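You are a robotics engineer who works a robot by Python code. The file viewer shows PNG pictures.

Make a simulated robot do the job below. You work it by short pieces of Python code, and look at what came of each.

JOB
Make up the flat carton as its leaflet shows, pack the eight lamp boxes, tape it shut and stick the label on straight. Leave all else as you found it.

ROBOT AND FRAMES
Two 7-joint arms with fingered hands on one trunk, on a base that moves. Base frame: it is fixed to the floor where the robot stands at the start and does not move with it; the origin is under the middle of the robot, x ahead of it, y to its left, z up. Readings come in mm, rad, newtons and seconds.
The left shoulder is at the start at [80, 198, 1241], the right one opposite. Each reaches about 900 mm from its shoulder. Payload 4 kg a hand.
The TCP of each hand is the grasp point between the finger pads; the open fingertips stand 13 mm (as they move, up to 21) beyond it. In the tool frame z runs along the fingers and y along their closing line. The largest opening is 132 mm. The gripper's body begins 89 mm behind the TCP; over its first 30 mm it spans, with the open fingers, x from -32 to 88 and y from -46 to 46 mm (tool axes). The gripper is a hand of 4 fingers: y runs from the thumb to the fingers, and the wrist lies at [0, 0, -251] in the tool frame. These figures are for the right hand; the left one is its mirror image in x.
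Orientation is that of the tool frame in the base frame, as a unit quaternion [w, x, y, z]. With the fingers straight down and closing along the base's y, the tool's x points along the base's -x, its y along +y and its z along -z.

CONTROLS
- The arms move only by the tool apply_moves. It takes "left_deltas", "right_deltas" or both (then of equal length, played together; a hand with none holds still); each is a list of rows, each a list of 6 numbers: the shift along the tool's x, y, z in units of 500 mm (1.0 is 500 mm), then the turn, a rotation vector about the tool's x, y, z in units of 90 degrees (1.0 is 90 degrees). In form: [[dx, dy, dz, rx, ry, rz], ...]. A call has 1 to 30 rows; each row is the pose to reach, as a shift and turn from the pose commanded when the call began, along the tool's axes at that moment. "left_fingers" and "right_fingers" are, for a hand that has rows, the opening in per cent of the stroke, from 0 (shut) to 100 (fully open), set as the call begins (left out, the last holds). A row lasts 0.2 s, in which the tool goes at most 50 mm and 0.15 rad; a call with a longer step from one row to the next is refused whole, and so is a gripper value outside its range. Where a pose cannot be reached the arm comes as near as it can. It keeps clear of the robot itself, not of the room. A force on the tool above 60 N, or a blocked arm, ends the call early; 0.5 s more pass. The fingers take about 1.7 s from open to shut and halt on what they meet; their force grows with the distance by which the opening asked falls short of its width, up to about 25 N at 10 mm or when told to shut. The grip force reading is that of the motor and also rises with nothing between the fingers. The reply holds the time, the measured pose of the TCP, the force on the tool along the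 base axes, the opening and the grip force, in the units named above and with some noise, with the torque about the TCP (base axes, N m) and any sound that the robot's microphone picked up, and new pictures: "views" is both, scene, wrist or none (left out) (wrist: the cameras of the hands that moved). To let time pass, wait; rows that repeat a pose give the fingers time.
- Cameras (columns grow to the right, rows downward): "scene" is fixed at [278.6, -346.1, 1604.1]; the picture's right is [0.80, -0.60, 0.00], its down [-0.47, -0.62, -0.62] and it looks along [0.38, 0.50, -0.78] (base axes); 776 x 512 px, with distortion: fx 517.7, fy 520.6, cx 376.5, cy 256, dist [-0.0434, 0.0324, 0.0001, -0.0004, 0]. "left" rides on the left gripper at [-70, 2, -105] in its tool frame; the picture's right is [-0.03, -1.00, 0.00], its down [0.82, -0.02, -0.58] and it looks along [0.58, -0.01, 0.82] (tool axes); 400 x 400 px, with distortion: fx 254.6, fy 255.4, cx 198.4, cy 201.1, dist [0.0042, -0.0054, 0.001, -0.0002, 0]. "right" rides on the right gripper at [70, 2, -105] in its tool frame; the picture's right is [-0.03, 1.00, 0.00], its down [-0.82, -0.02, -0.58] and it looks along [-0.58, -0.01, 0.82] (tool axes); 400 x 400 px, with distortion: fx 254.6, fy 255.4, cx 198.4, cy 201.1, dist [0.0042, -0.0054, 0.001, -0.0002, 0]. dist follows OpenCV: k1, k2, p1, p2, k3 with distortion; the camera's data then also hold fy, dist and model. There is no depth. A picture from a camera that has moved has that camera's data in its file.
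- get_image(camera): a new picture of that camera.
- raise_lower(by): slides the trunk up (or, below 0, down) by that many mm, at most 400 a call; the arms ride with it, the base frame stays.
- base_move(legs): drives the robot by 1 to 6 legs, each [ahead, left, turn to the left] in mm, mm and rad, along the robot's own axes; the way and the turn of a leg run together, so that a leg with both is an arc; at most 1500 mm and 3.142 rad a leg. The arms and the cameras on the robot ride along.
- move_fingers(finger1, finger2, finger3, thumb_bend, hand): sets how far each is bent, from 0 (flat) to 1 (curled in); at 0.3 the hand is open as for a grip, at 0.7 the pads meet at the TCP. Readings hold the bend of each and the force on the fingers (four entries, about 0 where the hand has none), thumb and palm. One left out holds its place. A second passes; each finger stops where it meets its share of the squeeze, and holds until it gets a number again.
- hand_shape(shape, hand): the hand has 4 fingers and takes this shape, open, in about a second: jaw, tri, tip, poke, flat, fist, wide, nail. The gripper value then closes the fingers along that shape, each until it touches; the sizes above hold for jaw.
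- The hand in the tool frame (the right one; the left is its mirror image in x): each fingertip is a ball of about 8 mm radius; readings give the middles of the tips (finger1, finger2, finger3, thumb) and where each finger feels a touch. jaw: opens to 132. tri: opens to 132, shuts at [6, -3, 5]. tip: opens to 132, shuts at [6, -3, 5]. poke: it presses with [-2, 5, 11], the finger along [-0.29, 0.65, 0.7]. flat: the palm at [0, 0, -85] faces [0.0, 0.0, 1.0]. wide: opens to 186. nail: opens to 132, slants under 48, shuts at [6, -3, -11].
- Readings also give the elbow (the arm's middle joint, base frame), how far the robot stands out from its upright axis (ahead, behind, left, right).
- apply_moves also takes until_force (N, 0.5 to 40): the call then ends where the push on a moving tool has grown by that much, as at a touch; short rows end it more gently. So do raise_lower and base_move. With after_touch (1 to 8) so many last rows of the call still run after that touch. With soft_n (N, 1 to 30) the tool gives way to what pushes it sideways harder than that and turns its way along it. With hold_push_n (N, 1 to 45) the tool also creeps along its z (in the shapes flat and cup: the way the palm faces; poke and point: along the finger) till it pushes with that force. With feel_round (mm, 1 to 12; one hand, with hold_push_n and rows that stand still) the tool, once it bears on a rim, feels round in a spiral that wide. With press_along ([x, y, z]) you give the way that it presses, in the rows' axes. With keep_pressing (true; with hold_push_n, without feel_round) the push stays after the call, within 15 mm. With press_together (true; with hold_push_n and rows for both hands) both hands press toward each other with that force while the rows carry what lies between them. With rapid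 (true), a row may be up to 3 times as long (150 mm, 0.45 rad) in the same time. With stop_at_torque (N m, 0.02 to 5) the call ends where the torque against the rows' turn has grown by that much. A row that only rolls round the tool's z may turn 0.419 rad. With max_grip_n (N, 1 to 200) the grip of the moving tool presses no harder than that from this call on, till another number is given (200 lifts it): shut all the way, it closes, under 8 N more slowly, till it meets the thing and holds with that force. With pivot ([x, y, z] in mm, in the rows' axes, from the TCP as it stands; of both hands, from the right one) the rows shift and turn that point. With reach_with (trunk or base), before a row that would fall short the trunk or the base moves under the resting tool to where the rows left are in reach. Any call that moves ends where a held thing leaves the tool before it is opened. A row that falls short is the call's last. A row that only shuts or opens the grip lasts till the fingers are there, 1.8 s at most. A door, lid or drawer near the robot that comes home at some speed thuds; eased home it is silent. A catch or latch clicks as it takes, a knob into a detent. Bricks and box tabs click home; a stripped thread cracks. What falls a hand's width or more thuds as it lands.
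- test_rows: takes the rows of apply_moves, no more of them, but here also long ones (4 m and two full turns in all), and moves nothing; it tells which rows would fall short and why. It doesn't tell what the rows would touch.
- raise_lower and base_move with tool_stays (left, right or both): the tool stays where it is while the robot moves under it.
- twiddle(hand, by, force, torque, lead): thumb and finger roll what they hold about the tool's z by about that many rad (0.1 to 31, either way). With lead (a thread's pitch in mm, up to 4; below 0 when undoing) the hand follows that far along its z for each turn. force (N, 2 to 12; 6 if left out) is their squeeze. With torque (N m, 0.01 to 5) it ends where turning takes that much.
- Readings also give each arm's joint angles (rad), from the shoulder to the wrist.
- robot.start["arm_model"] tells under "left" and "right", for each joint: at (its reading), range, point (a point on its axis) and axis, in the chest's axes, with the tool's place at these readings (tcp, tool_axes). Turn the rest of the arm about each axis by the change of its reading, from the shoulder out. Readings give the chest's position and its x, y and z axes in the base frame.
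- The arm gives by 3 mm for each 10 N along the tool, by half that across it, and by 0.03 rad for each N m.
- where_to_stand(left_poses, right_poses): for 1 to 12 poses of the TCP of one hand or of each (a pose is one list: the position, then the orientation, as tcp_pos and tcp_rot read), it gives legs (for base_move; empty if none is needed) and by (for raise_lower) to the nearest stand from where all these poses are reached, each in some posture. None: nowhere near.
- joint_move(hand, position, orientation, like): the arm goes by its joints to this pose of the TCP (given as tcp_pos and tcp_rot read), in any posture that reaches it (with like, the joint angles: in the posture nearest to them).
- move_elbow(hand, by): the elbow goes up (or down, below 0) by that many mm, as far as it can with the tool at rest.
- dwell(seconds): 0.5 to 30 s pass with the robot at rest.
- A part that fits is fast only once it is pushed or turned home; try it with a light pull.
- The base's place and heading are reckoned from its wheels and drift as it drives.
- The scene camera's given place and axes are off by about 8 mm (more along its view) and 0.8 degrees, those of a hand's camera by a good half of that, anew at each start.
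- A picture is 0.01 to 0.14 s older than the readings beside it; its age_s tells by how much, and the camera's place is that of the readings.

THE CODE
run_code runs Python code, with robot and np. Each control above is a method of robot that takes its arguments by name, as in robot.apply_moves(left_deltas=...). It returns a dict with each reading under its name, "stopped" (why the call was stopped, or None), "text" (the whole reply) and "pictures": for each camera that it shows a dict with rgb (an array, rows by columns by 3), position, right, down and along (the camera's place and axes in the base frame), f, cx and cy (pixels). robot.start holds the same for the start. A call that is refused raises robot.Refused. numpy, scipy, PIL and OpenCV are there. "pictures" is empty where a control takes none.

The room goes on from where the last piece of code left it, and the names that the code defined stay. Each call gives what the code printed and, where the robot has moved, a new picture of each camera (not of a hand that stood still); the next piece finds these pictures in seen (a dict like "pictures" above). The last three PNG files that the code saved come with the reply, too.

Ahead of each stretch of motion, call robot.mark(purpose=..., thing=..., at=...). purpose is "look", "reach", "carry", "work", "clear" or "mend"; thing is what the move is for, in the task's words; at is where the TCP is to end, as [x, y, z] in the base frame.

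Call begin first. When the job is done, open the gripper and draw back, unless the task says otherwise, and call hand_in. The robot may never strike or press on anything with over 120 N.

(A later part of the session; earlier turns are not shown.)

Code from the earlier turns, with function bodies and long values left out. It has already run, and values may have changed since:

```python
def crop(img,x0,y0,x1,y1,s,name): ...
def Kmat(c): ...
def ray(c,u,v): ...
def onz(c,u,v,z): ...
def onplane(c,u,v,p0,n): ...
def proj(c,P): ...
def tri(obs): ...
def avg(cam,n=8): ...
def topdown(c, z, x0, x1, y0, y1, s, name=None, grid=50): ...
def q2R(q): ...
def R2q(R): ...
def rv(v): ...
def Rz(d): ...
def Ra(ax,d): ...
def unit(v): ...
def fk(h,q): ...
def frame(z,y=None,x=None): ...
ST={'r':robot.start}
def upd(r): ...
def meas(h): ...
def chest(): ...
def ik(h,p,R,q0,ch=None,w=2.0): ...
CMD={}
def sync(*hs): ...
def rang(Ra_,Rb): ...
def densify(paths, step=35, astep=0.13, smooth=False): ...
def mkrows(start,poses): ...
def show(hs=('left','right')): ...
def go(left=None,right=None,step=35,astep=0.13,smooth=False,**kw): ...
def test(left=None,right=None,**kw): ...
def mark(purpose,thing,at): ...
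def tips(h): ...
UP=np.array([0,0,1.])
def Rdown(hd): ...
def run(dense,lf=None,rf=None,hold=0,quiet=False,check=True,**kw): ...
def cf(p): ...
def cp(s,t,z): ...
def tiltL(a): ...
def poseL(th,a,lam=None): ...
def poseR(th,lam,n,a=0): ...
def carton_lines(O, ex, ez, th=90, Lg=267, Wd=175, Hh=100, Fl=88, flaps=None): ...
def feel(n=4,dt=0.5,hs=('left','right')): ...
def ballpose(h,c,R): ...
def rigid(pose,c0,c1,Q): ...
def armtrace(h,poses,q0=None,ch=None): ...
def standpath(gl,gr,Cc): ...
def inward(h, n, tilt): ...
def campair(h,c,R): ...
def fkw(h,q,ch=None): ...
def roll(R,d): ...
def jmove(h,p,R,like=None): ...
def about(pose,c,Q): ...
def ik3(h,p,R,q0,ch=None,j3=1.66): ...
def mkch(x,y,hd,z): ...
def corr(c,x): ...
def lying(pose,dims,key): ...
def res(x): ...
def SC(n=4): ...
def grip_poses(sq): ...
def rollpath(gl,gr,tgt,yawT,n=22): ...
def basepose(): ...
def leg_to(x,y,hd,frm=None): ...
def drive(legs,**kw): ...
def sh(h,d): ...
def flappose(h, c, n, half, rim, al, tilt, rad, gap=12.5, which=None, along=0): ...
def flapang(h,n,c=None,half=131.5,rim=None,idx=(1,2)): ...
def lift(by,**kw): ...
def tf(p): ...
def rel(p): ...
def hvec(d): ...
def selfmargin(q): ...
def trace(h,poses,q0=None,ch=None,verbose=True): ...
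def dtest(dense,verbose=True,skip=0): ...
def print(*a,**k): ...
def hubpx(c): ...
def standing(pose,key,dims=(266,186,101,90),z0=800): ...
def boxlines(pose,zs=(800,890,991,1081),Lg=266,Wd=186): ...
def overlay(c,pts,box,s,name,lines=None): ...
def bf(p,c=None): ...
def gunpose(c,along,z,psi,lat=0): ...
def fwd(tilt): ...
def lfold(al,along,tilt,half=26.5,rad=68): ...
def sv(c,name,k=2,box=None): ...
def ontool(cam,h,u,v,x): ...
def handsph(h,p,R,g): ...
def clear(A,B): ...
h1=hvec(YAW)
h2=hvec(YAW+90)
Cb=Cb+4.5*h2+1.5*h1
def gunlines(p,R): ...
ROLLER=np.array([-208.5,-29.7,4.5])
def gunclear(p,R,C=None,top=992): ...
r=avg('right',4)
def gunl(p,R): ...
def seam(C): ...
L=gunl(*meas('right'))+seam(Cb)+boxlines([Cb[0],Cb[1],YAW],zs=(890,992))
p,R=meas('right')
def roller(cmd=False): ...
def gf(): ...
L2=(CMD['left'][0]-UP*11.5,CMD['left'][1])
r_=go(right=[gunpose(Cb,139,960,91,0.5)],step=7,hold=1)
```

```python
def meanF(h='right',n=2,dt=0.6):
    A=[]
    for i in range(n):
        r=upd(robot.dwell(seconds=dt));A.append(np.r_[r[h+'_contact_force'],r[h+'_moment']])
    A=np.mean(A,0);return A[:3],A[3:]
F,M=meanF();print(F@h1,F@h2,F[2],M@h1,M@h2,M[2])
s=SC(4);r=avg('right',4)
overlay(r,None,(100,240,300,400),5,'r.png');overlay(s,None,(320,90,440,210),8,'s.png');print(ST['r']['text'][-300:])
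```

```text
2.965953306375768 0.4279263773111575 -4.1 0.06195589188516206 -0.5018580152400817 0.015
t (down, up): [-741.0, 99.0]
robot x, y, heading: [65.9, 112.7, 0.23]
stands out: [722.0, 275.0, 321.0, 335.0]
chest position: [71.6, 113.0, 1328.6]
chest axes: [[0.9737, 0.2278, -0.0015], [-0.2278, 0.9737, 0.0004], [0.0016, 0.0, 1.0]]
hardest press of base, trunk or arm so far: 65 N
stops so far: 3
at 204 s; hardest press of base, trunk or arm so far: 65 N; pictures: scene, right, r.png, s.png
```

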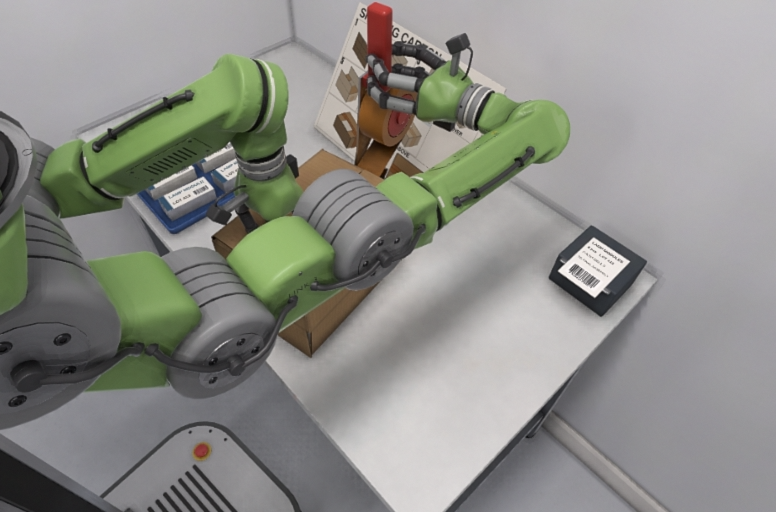

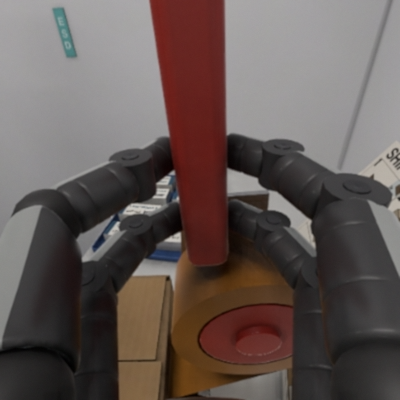

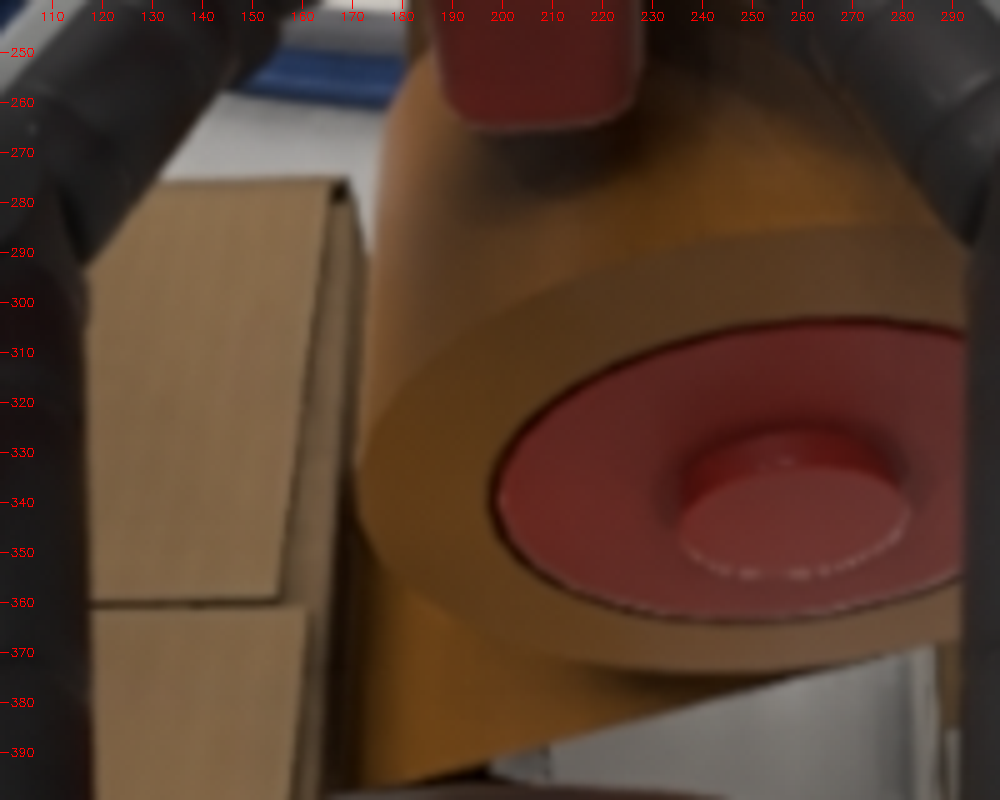

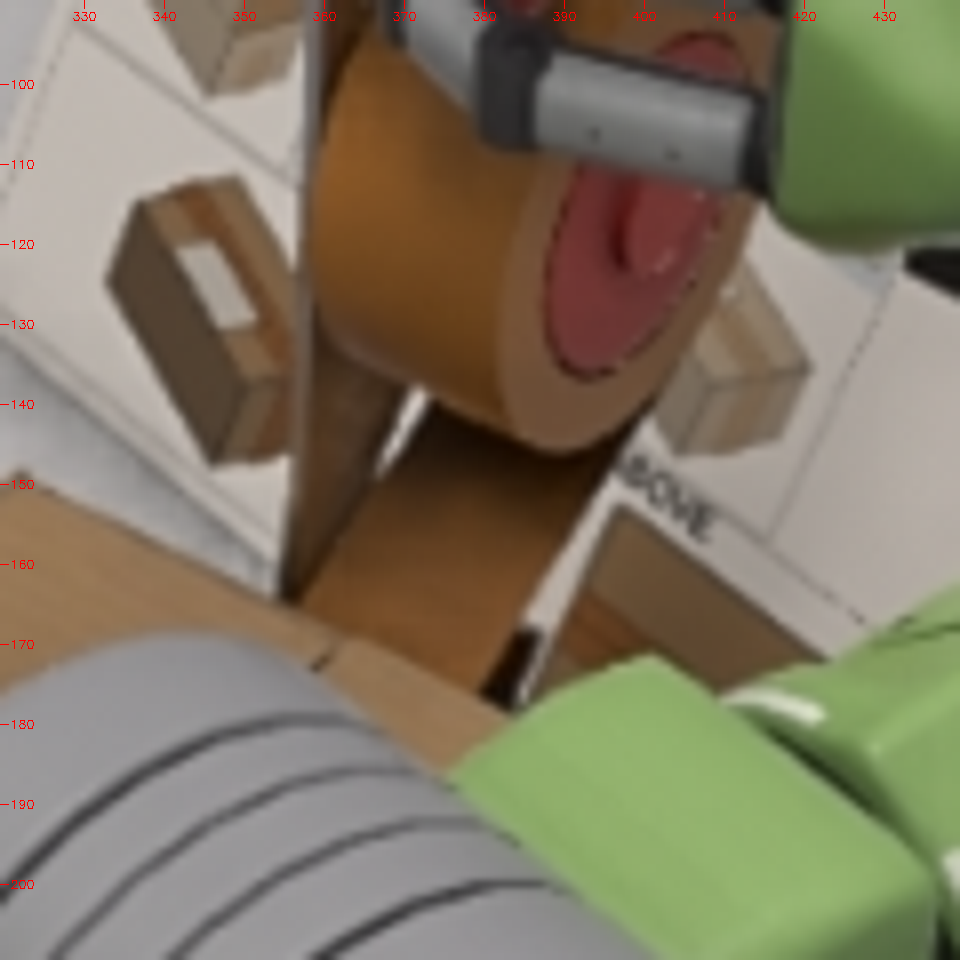

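```python
print(r_['text']);print([k for k in r_.keys()])
```

```text
time_s: 203.1
left_tcp_pos: [458.7, 145.5, 1007.2]
left_tcp_rot: [0.004, 0.995, 0.101, 0.009]
left_contact_force: [-2.1, -0.8, 25.0]
left_moment: [0.17, 0.27, 0.08]
left_opening: 39.2
left_grasp_force: 0.2
left_shape: jaw
left_bend: [0.57, 0.58, 0.57, 0.58]
left_finger forces: [8.6, 0.0, 10.0, 0.1, 5.9, 0.0]
left_fingertips: [[-18.5, 29.1, 6.6], [18.0, 27.5, 5.0], [18.0, -29.8, 5.8], [-17.6, -27.0, 4.6]]
left_touch: [[-21.9, 29.5, 15.3], -, [15.5, -28.5, 14.5], [-22.4, -29.7, 14.4]]
left_joint angles: [-0.696, -0.424, 1.693, 0.752, 1.114, -2.665, 0.215]
left_elbow: [194.5, 279.1, 1160.4]
right_tcp_pos: [700.8, 228.3, 1168.6]
right_tcp_rot: [0.573, -0.424, -0.567, -0.412]
right_contact_force: [3.1, 1.1, -4.5]
right_moment: [0.16, -0.48, 0.02]
right_opening: 17.4
right_grasp_force: 25.0
right_shape: jaw
right_bend: [0.66, 0.65, 0.67, 0.65]
right_finger forces: [21.6, 27.5, 19.0, 0.2, 27.5, 0.1]
right_fingertips: [[18.2, 15.8, 3.8], [-17.4, 18.3, 4.6], [-17.7, -13.9, 4.5], [16.9, -15.1, 4.4]]
right_touch: [[18.1, 11.9, 4.0], [-18.8, 12.5, 4.8], [-18.4, -9.2, 3.9], [17.9, -9.3, 4.9]]
right_joint angles: [0.143, 0.693, 0.66, 0.244, 2.381, -2.248, 0.846]
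right_elbow: [471.2, -35.1, 1198.2]
right joints allow a turn about the tool's z of: [2.094, -4.014]
trunk travel left (down, up): [-741.0, 99.0]
robot x, y, heading: [65.9, 112.7, 0.23]
stands out: [723.0, 275.0, 322.0, 335.0]
chest position: [71.2, 112.9, 1328.6]
chest axes: [[0.9737, 0.2277, -0.0013], [-0.2277, 0.9737, 0.0004], [0.0013, -0.0001, 1.0]]
hardest press of base, trunk or arm so far: 65 N
stops so far: 3
['stopped', 'text', 'time_s', 'left_tcp_pos', 'left_tcp_rot', 'left_contact_force', 'left_moment', 'left_opening', 'left_grasp_force', 'left_shape', 'left_bend', 'left_finger forces', 'left_fingertips', 'left_touch', 'left_joint angles', 'left_elbow', 'right_tcp_pos', 'right_tcp_rot', 'right_contact_force', 'right_moment', 'right_opening', 'right_grasp_force', 'right_shape', 'right_bend', 'right_finger forces', 'right_fingertips', 'right_touch', 'right_joint angles', 'right_elbow', "right joints allow a turn about the tool's z of", 'trunk travel left (down, up)', 'robot x, y, heading', 'stands out', 'chest position', 'chest axes', 'hardest press of base, trunk or arm so far', 'stops so far', 'pictures', 'ok']
at 204 s; hardest press of base, trunk or arm so far: 65 N; pictures: none, as the robot has not moved
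```

```python
mark('work','tape the bottom seam',gunpose(Cb,75,1000,90)[0])
P=[gunpose(Cb,a,z,ps,0.5) for a,z,ps in [(138,976,91),(138,988,91),(137,994,91),(135,998,91),(130,1000,91),(122,1000,91)]]
r_=go(right=P,step=8,quiet=True);print(roller(),gf(),ST['r']['right_finger forces'])
r_=go(right=[gunpose(Cb,100,1000,91,0.5)],step=8,quiet=True);print(roller(),gf(),ST['r']['right_finger forces'])
show(('left',))
```

```text
>> heard: rip
[118.9   1.1 999.8] {'along': np.float64(-0.4), 'lat': np.float64(0.3), 'up': np.float64(0.3), 'M2': np.float64(0.06)} [25.0, 22.9, 22.9, 0.0, 24.8, 0.0]
[ 95.8   1.5 999.7] {'along': np.float64(-0.8), 'lat': np.float64(-0.3), 'up': np.float64(-0.3), 'M2': np.float64(0.07)} [25.1, 22.9, 22.9, 0.1, 24.8, 0.0]
left p [ 458.4  146.1 1007. ] err [-0.4  0.2  7.3] z [   1.   -0. -100.] x [98. 20.  1.] F [-2.9, 1.1, 25.1] M [0.23, 0.37, 0.04] open 39.8 ff [7.6, 0.0, 6.5, 0.0, 10.4, 0.0] q [-0.69, -0.42, 1.69, 0.74, 1.12, -2.67, 0.21]
t 208.3 stopped None
at 208 s; hardest press of base, trunk or arm so far: 65 N; pictures: scene, right
```

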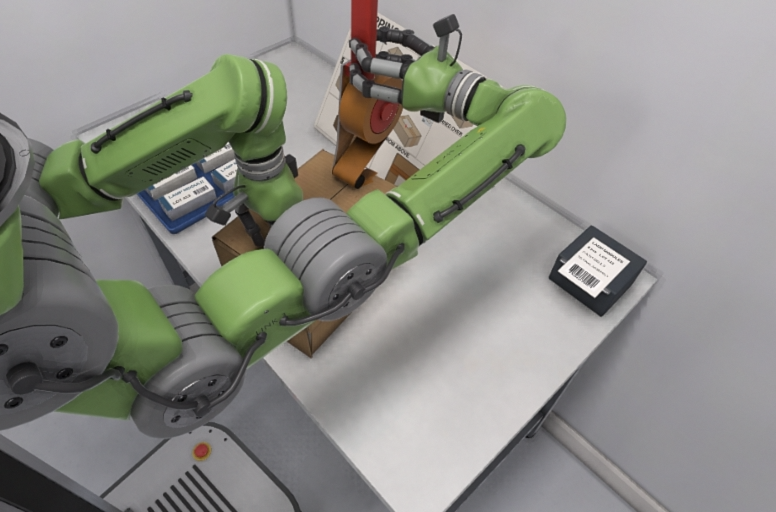

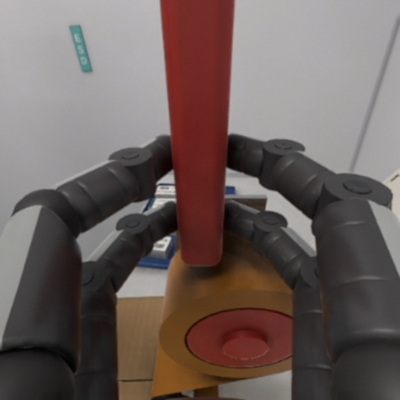

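```python
s=SC(6);r=avg('right',6);l=avg('left',6)
overlay(r,None,(100,280,320,400),4.5,'r.png');overlay(s,None,(300,120,420,230),8,'s.png');overlay(l,None,(120,280,320,400),5,'l.png');print()
```

```text
at 208 s; hardest press of base, trunk or arm so far: 65 N; pictures: r.png, s.png, l.png
```

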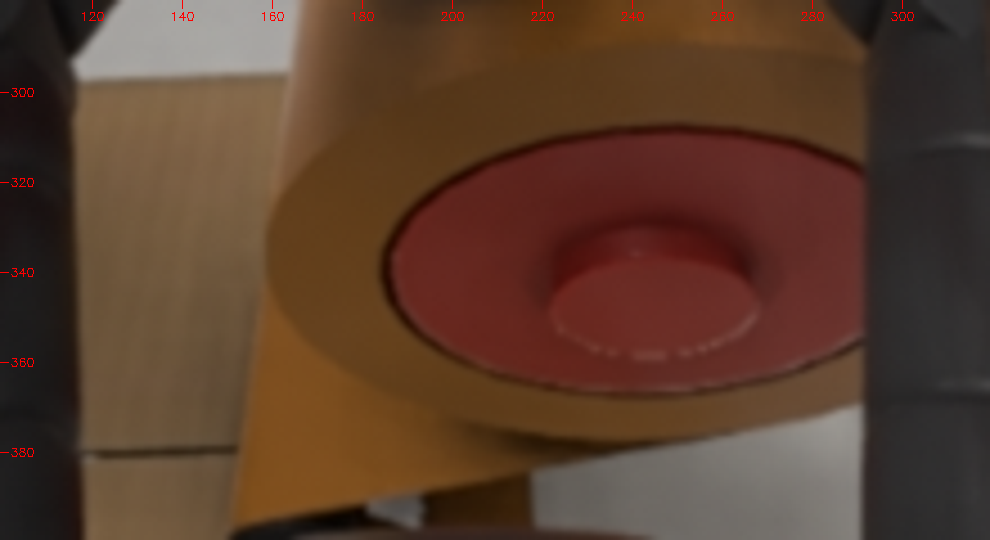

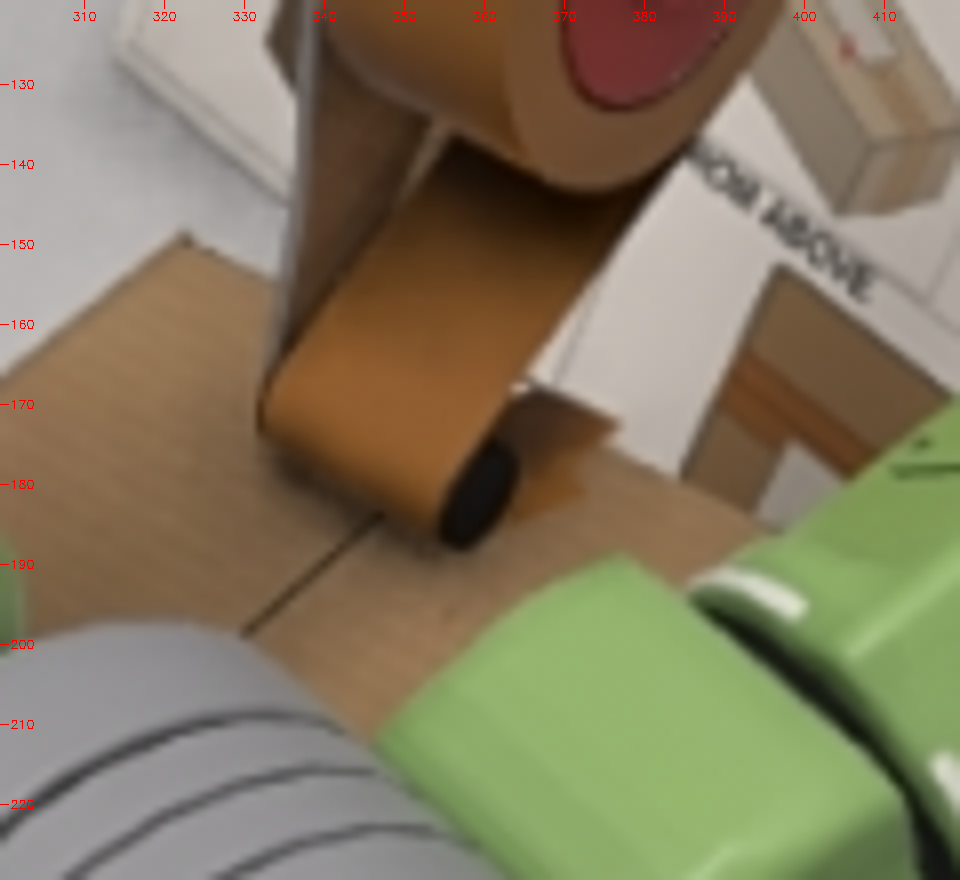

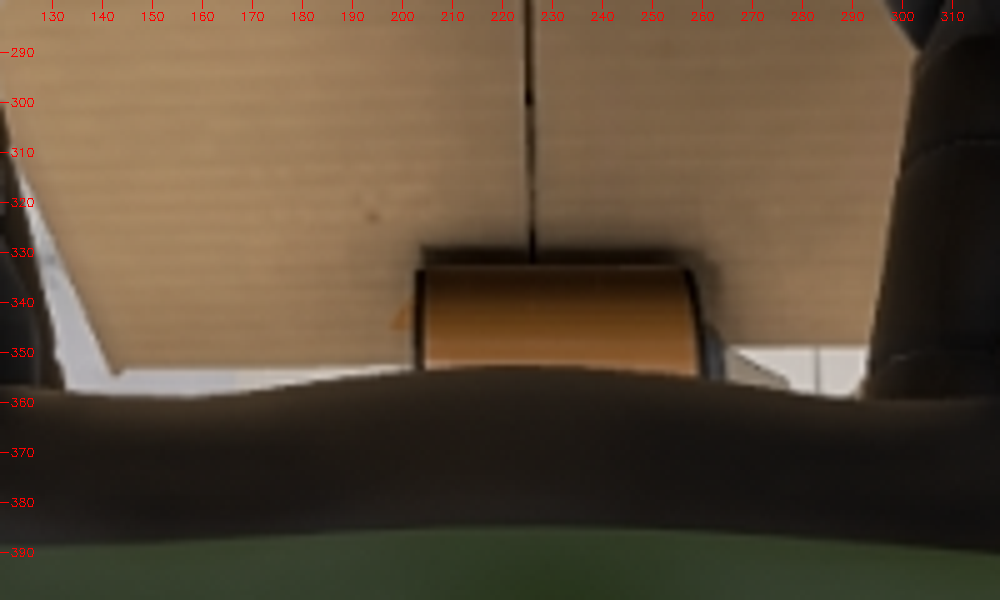

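```python
def onplane(cam,u,v,p0,n):
    o,d=ray(cam,u,v);return o+d*((np.array(p0)-o)@n)/(d@n)
for uv in [(322.5,148.5),(330,199),(347,184),(396,185),(385,179),(373,180.5),(363.5,185),(377,172.5),(365,167)]: print('top',uv,bf(onz(s,*uv,988),Cb))
for uv in [(359.5,181.5),(357,188),(373,180.5),(377,172.5),(370.5,176.5)]: print('lat',uv,[bf(onplane(s,*uv,Cb+h2*la,h2),Cb) for la in(-30,-36)])
for uv in [(198,345),(203,339),(204,329),(258,329),(226,329),(143,354),(200,353),(280,349)]: print('L',uv,bf(onz(l,*uv,990),Cb))
for uv in [(193,395),(218,385),(218,397),(150,380)]: print('R',uv,bf(onz(r,*uv,990),Cb))
overlay(s,None,(345,155,395,200),20,'s.png');overlay(l,None,(180,320,230,365),20,'l.png');overlay(r,None,(170,365,240,400),14,'r.png');print()
```

```text
top (322.5, 148.5) [136.  84. 988.]
top (330, 199) [ 43.9  -7.9 988. ]
top (347, 184) [ 88.8  -8.9 988. ]
top (396, 185) [135.9 -78.1 988. ]
top (385, 179) [137.  -54.4 988. ]
top (373, 180.5) [121.8 -39.8 988. ]
top (363.5, 185) [103.3 -33.2 988. ]
top (377, 172.5) [142.2 -33.7 988. ]
top (365, 167) [141.3  -8.3 988. ]
lat (359.5, 181.5) [array([ 96.6, -30. , 999.5]), array([  88.9,  -36. , 1008.6])]
lat (357, 188) [array([ 89.2, -30. , 990.2]), array([ 81.6, -36. , 999.5])]
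lat (373, 180.5) [array([135.4, -30. , 972.3]), array([127.1, -36. , 981.9])]
lat (377, 172.5) [array([147.4, -30. , 982.3]), array([138.9, -36. , 991.7])]
lat (370.5, 176.5) [array([128. , -30. , 987.3]), array([119.8, -36. , 996.7])]
L (198, 345) [111.8 -24.8 990. ]
L (203, 339) [100. -19. 990.]
L (204, 329) [ 81.2 -16.7 990. ]
L (258, 329) [ 84.6  33.4 990. ]
L (226, 329) [ 82.6   3.7 990. ]
L (143, 354) [127.6 -84.2 990. ]
L (200, 353) [129.4 -24.2 990. ]
L (280, 349) [126.   58.1 990. ]
R (193, 395) [115.6 -15.1 990. ]
R (218, 385) [139.7  -7.5 990. ]
R (218, 397) [139.1 -17.1 990. ]
R (150, 380) [ 72.4  -1.9 990. ]
at 208 s; hardest press of base, trunk or arm so far: 65 N; pictures: s.png, l.png, r.png
```

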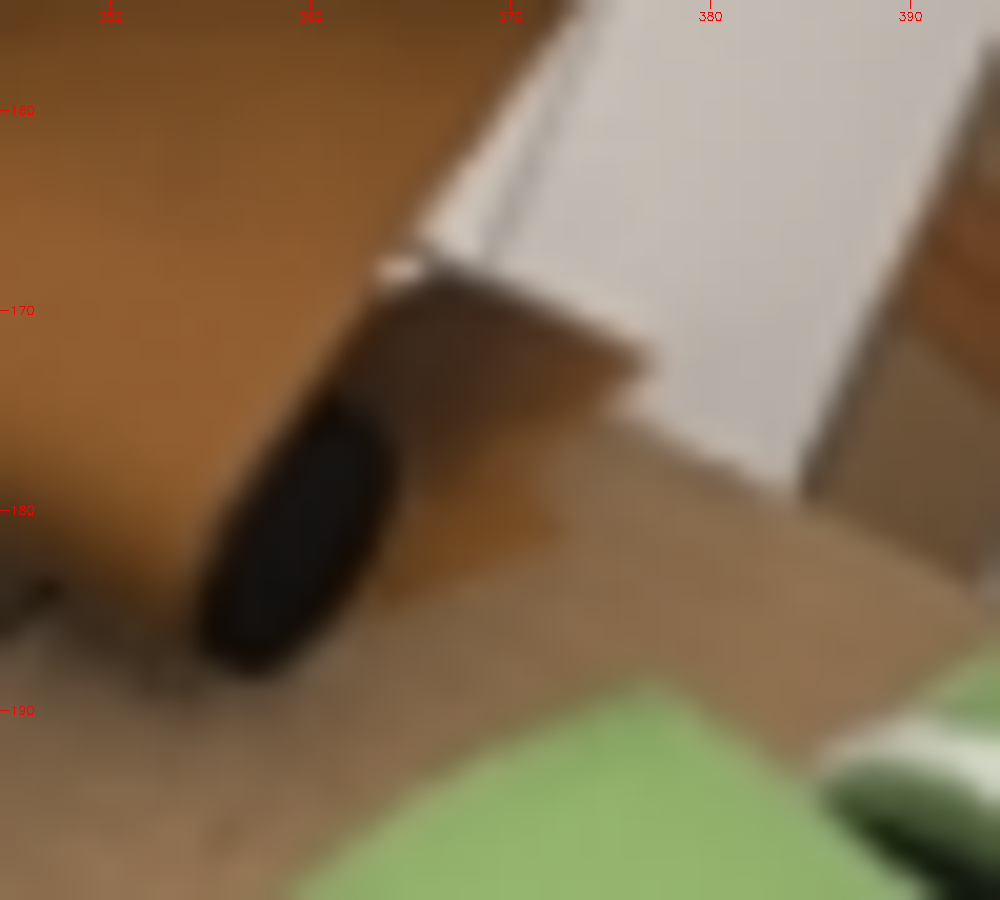

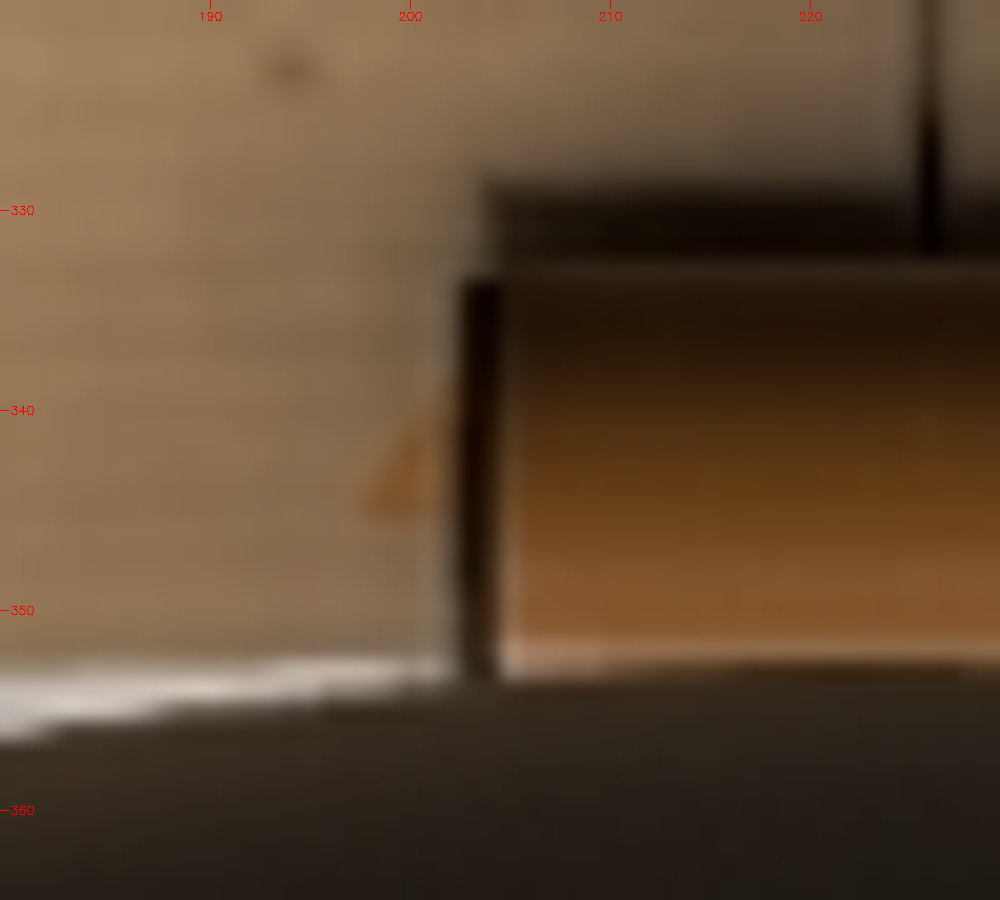

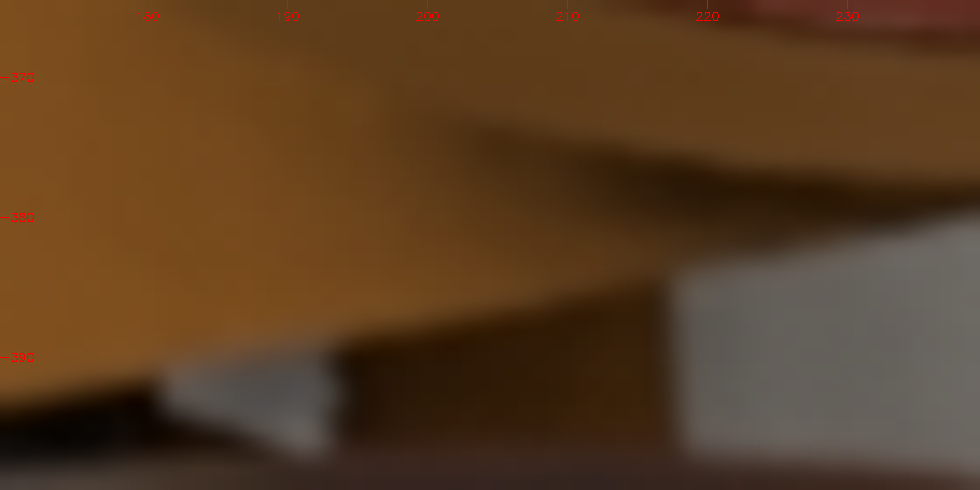

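```python
Pz=gunpose(Cb,98,1011,69,-2.5)
print(clear(handsph('left',*meas('left'),28),handsph('right',*Pz,17)))
mark('look','tape at the far edge',Pz[0])
r_=go(right=[Pz],step=25,astep=0.1,hold=1);print(roller(),gf())
s=SC(6);r=avg('right',6);l=avg('left',6)
overlay(r,None,(100,280,320,400),4.5,'r.png');overlay(s,None,(320,135,400,210),12,'s.png');overlay(l,None,(170,300,290,380),8,'l.png');print()
```

```text
(np.float64(44.7), (np.int64(65), np.int64(23)))
right p [ 585.3  189.5 1217.7] err [-0.7  1.4  1.4] z [-30.  95.  -0.] x [-33. -10.  94.] F [0.9, 0.0, -4.4] M [-0.07, 0.15, 0.0] open 17.7 ff [25.3, 22.2, 24.2, 0.0, 24.6, 0.0] q [0.21, -0.01, 1.28, 0.66, 2.53, -2.33, 0.88]
t 209.9 stopped None
[  94.9   -1.  1011.8] {'along': np.float64(0.9), 'lat': np.float64(-0.3), 'up': np.float64(-0.1), 'M2': np.float64(0.16)}
at 210 s; hardest press of base, trunk or arm so far: 65 N; pictures: scene, right, r.png, s.png, l.png
```

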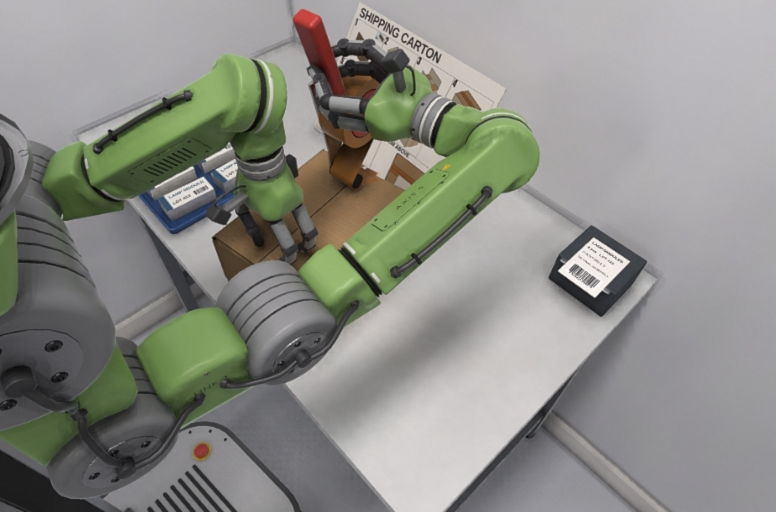

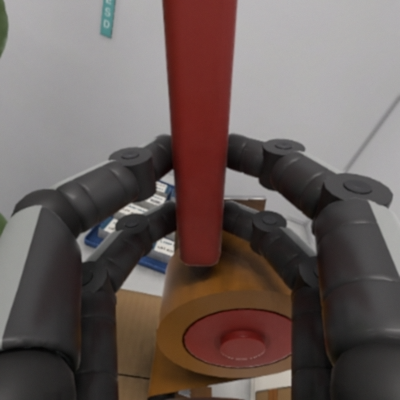

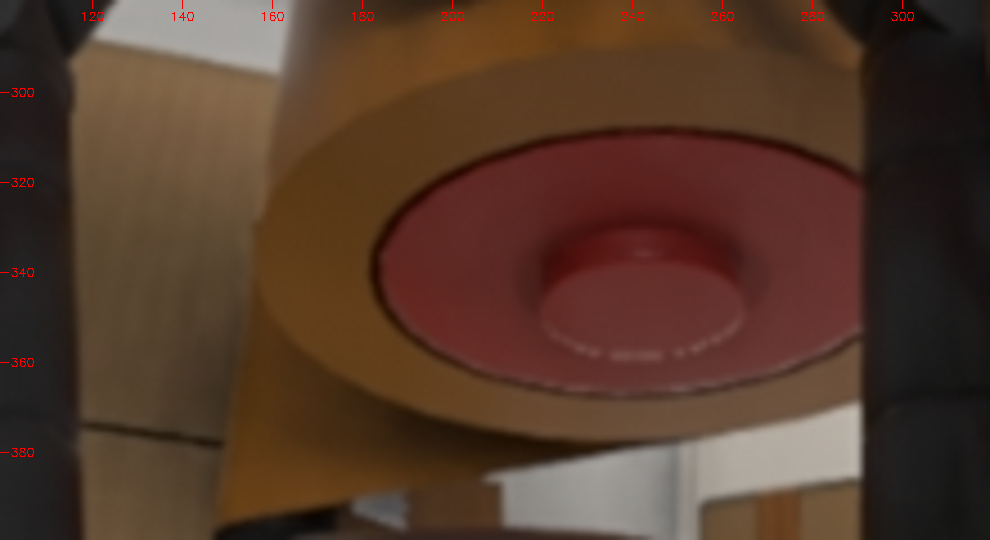

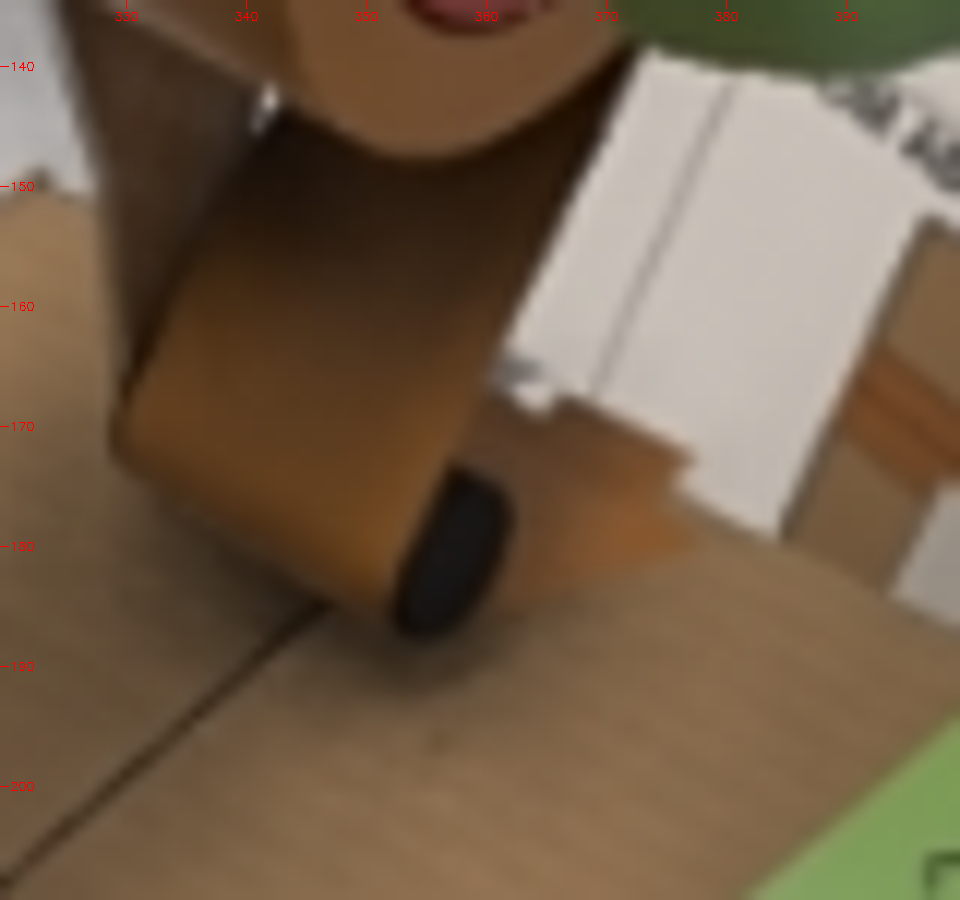

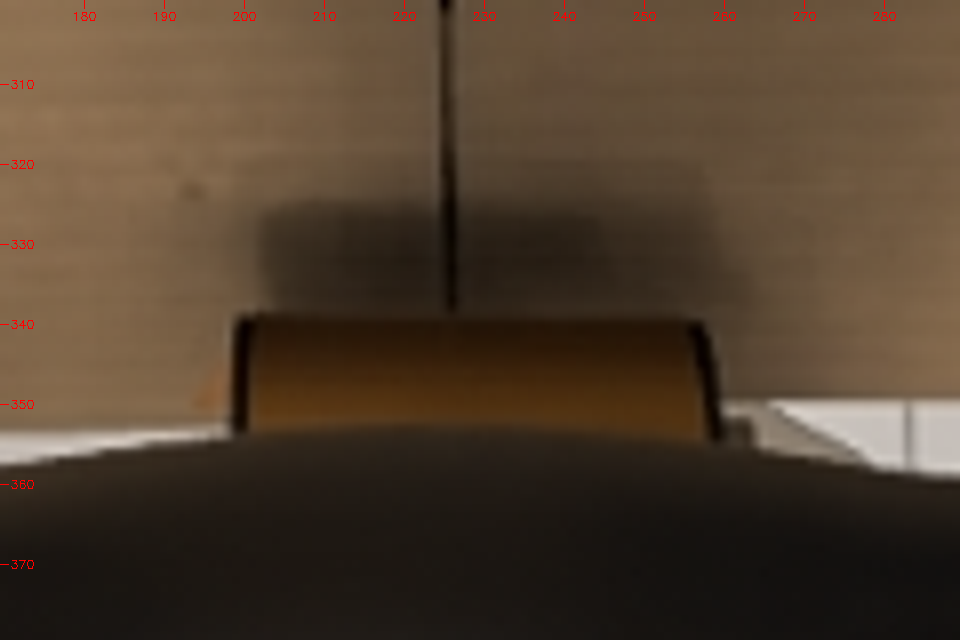

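```python
mark('work','tape the bottom seam',gunpose(Cb,30,997,84,-5)[0])
go(right=[gunpose(Cb,118,1004,80,-4.5),gunpose(Cb,125,1000,84,-5)],step=25,astep=0.1,quiet=True)
print(roller(),gf())
pa=(CMD['right'][1].T@(-UP)).tolist()
r_=go(right=[CMD['right']],hold=4,hold_push_n=5,press_along=pa);print(roller(),gf());show(('left',))
```

```text
[ 121.    -3.9 1001.2] {'along': np.float64(-0.5), 'lat': np.float64(-1.0), 'up': np.float64(-0.6), 'M2': np.float64(0.11)}
right p [ 663.7  211.7 1209.4] err [0. 0. 0.] z [-30.  95.   0.] x [ -8.  -3. 100.] F [-0.2, -0.6, 3.1] M [-0.08, 0.17, 0.0] open 17.7 ff [25.0, 23.0, 24.1, 0.0, 23.6, 0.0] q [0.17, 0.43, 0.97, 0.37, 2.45, -2.28, 0.94]
t 212.8 stopped None
[121.2  -2.9 999.1] {'along': np.float64(-0.4), 'lat': np.float64(-0.5), 'up': np.float64(7.4), 'M2': np.float64(0.19)}
left p [ 458.6  147.  1006.9] err [-0.2  1.1  7.2] z [   1.   -0. -100.] x [98. 20.  1.] F [-0.1, 1.7, 22.8] M [0.33, 0.41, 0.07] open 38.3 ff [3.5, 1.4, 4.0, 0.0, 14.1, 0.0] q [-0.7, -0.41, 1.65, 0.78, 1.15, -2.71, 0.25]
t 212.8 stopped None
at 213 s; hardest press of base, trunk or arm so far: 65 N; pictures: scene, right
```

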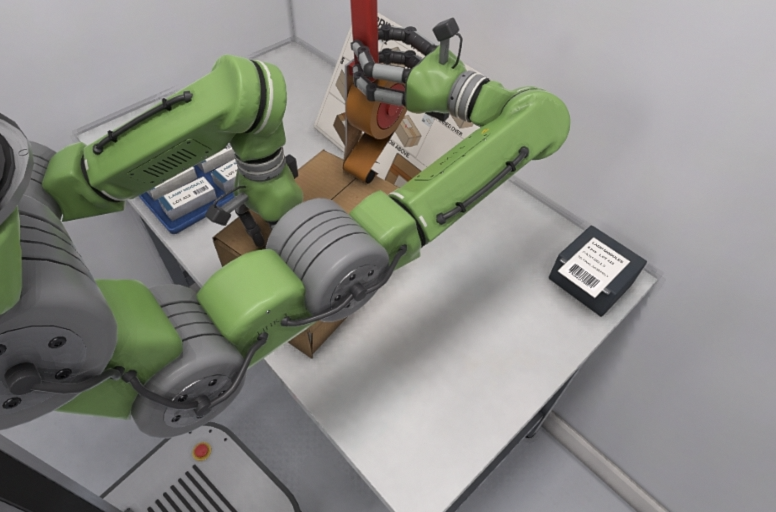

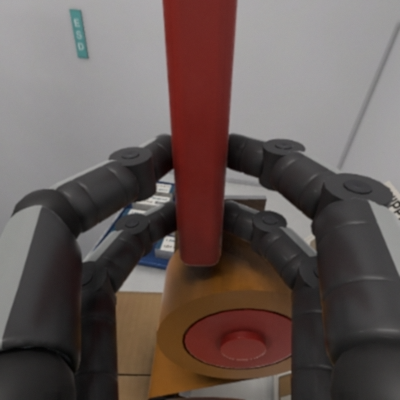

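```python
z0=roller(True)[2];la=-3.5
pa=(CMD['right'][1].T@(-UP)).tolist()
tg=gunpose(Cb,15,z0,86,la);print(clear(handsph('left',*meas('left'),28),handsph('right',*tg,17)))
r_=go(right=[tg],step=10,hold_push_n=6,press_along=pa);print(roller(),gf());show(('left',))
s=SC(6);r=avg('right',6);l=avg('left',6)
overlay(s,None,(260,120,420,260),6,'s.png');overlay(l,None,(120,220,330,380),4.5,'l.png');print()
```

```text
(np.float64(28.2), (np.int64(65), np.int64(23)))
>> heard: rip, rip
right p [ 565.9  180.6 1208.3] err [0. 0. 0.] z [-29.  96.  -0.] x [ -7.  -2. 100.] F [-0.4, 0.7, -0.5] M [-0.06, 0.08, -0.02] open 17.7 ff [24.1, 23.7, 23.6, 0.0, 23.8, 0.0] q [0.23, -0.13, 1.36, 0.68, 2.54, -2.34, 1.16]
t 215.4 stopped None
[ 14.8  -3.8 998.2] {'along': np.float64(-0.2), 'lat': np.float64(0.8), 'up': np.float64(3.8), 'M2': np.float64(0.09)}
left p [ 459.2  144.9 1006.5] err [ 0.4 -1.   6.8] z [   1.   -0. -100.] x [98. 20.  1.] F [-0.4, -0.5, 23.3] M [0.26, 0.44, -0.05] open 40.0 ff [6.1, 0.0, 2.5, 0.0, 15.0, 0.0] q [-0.69, -0.4, 1.66, 0.77, 1.16, -2.71, 0.25]
t 215.4 stopped None
at 215 s; hardest press of base, trunk or arm so far: 65 N; pictures: scene, right, s.png, l.png
```

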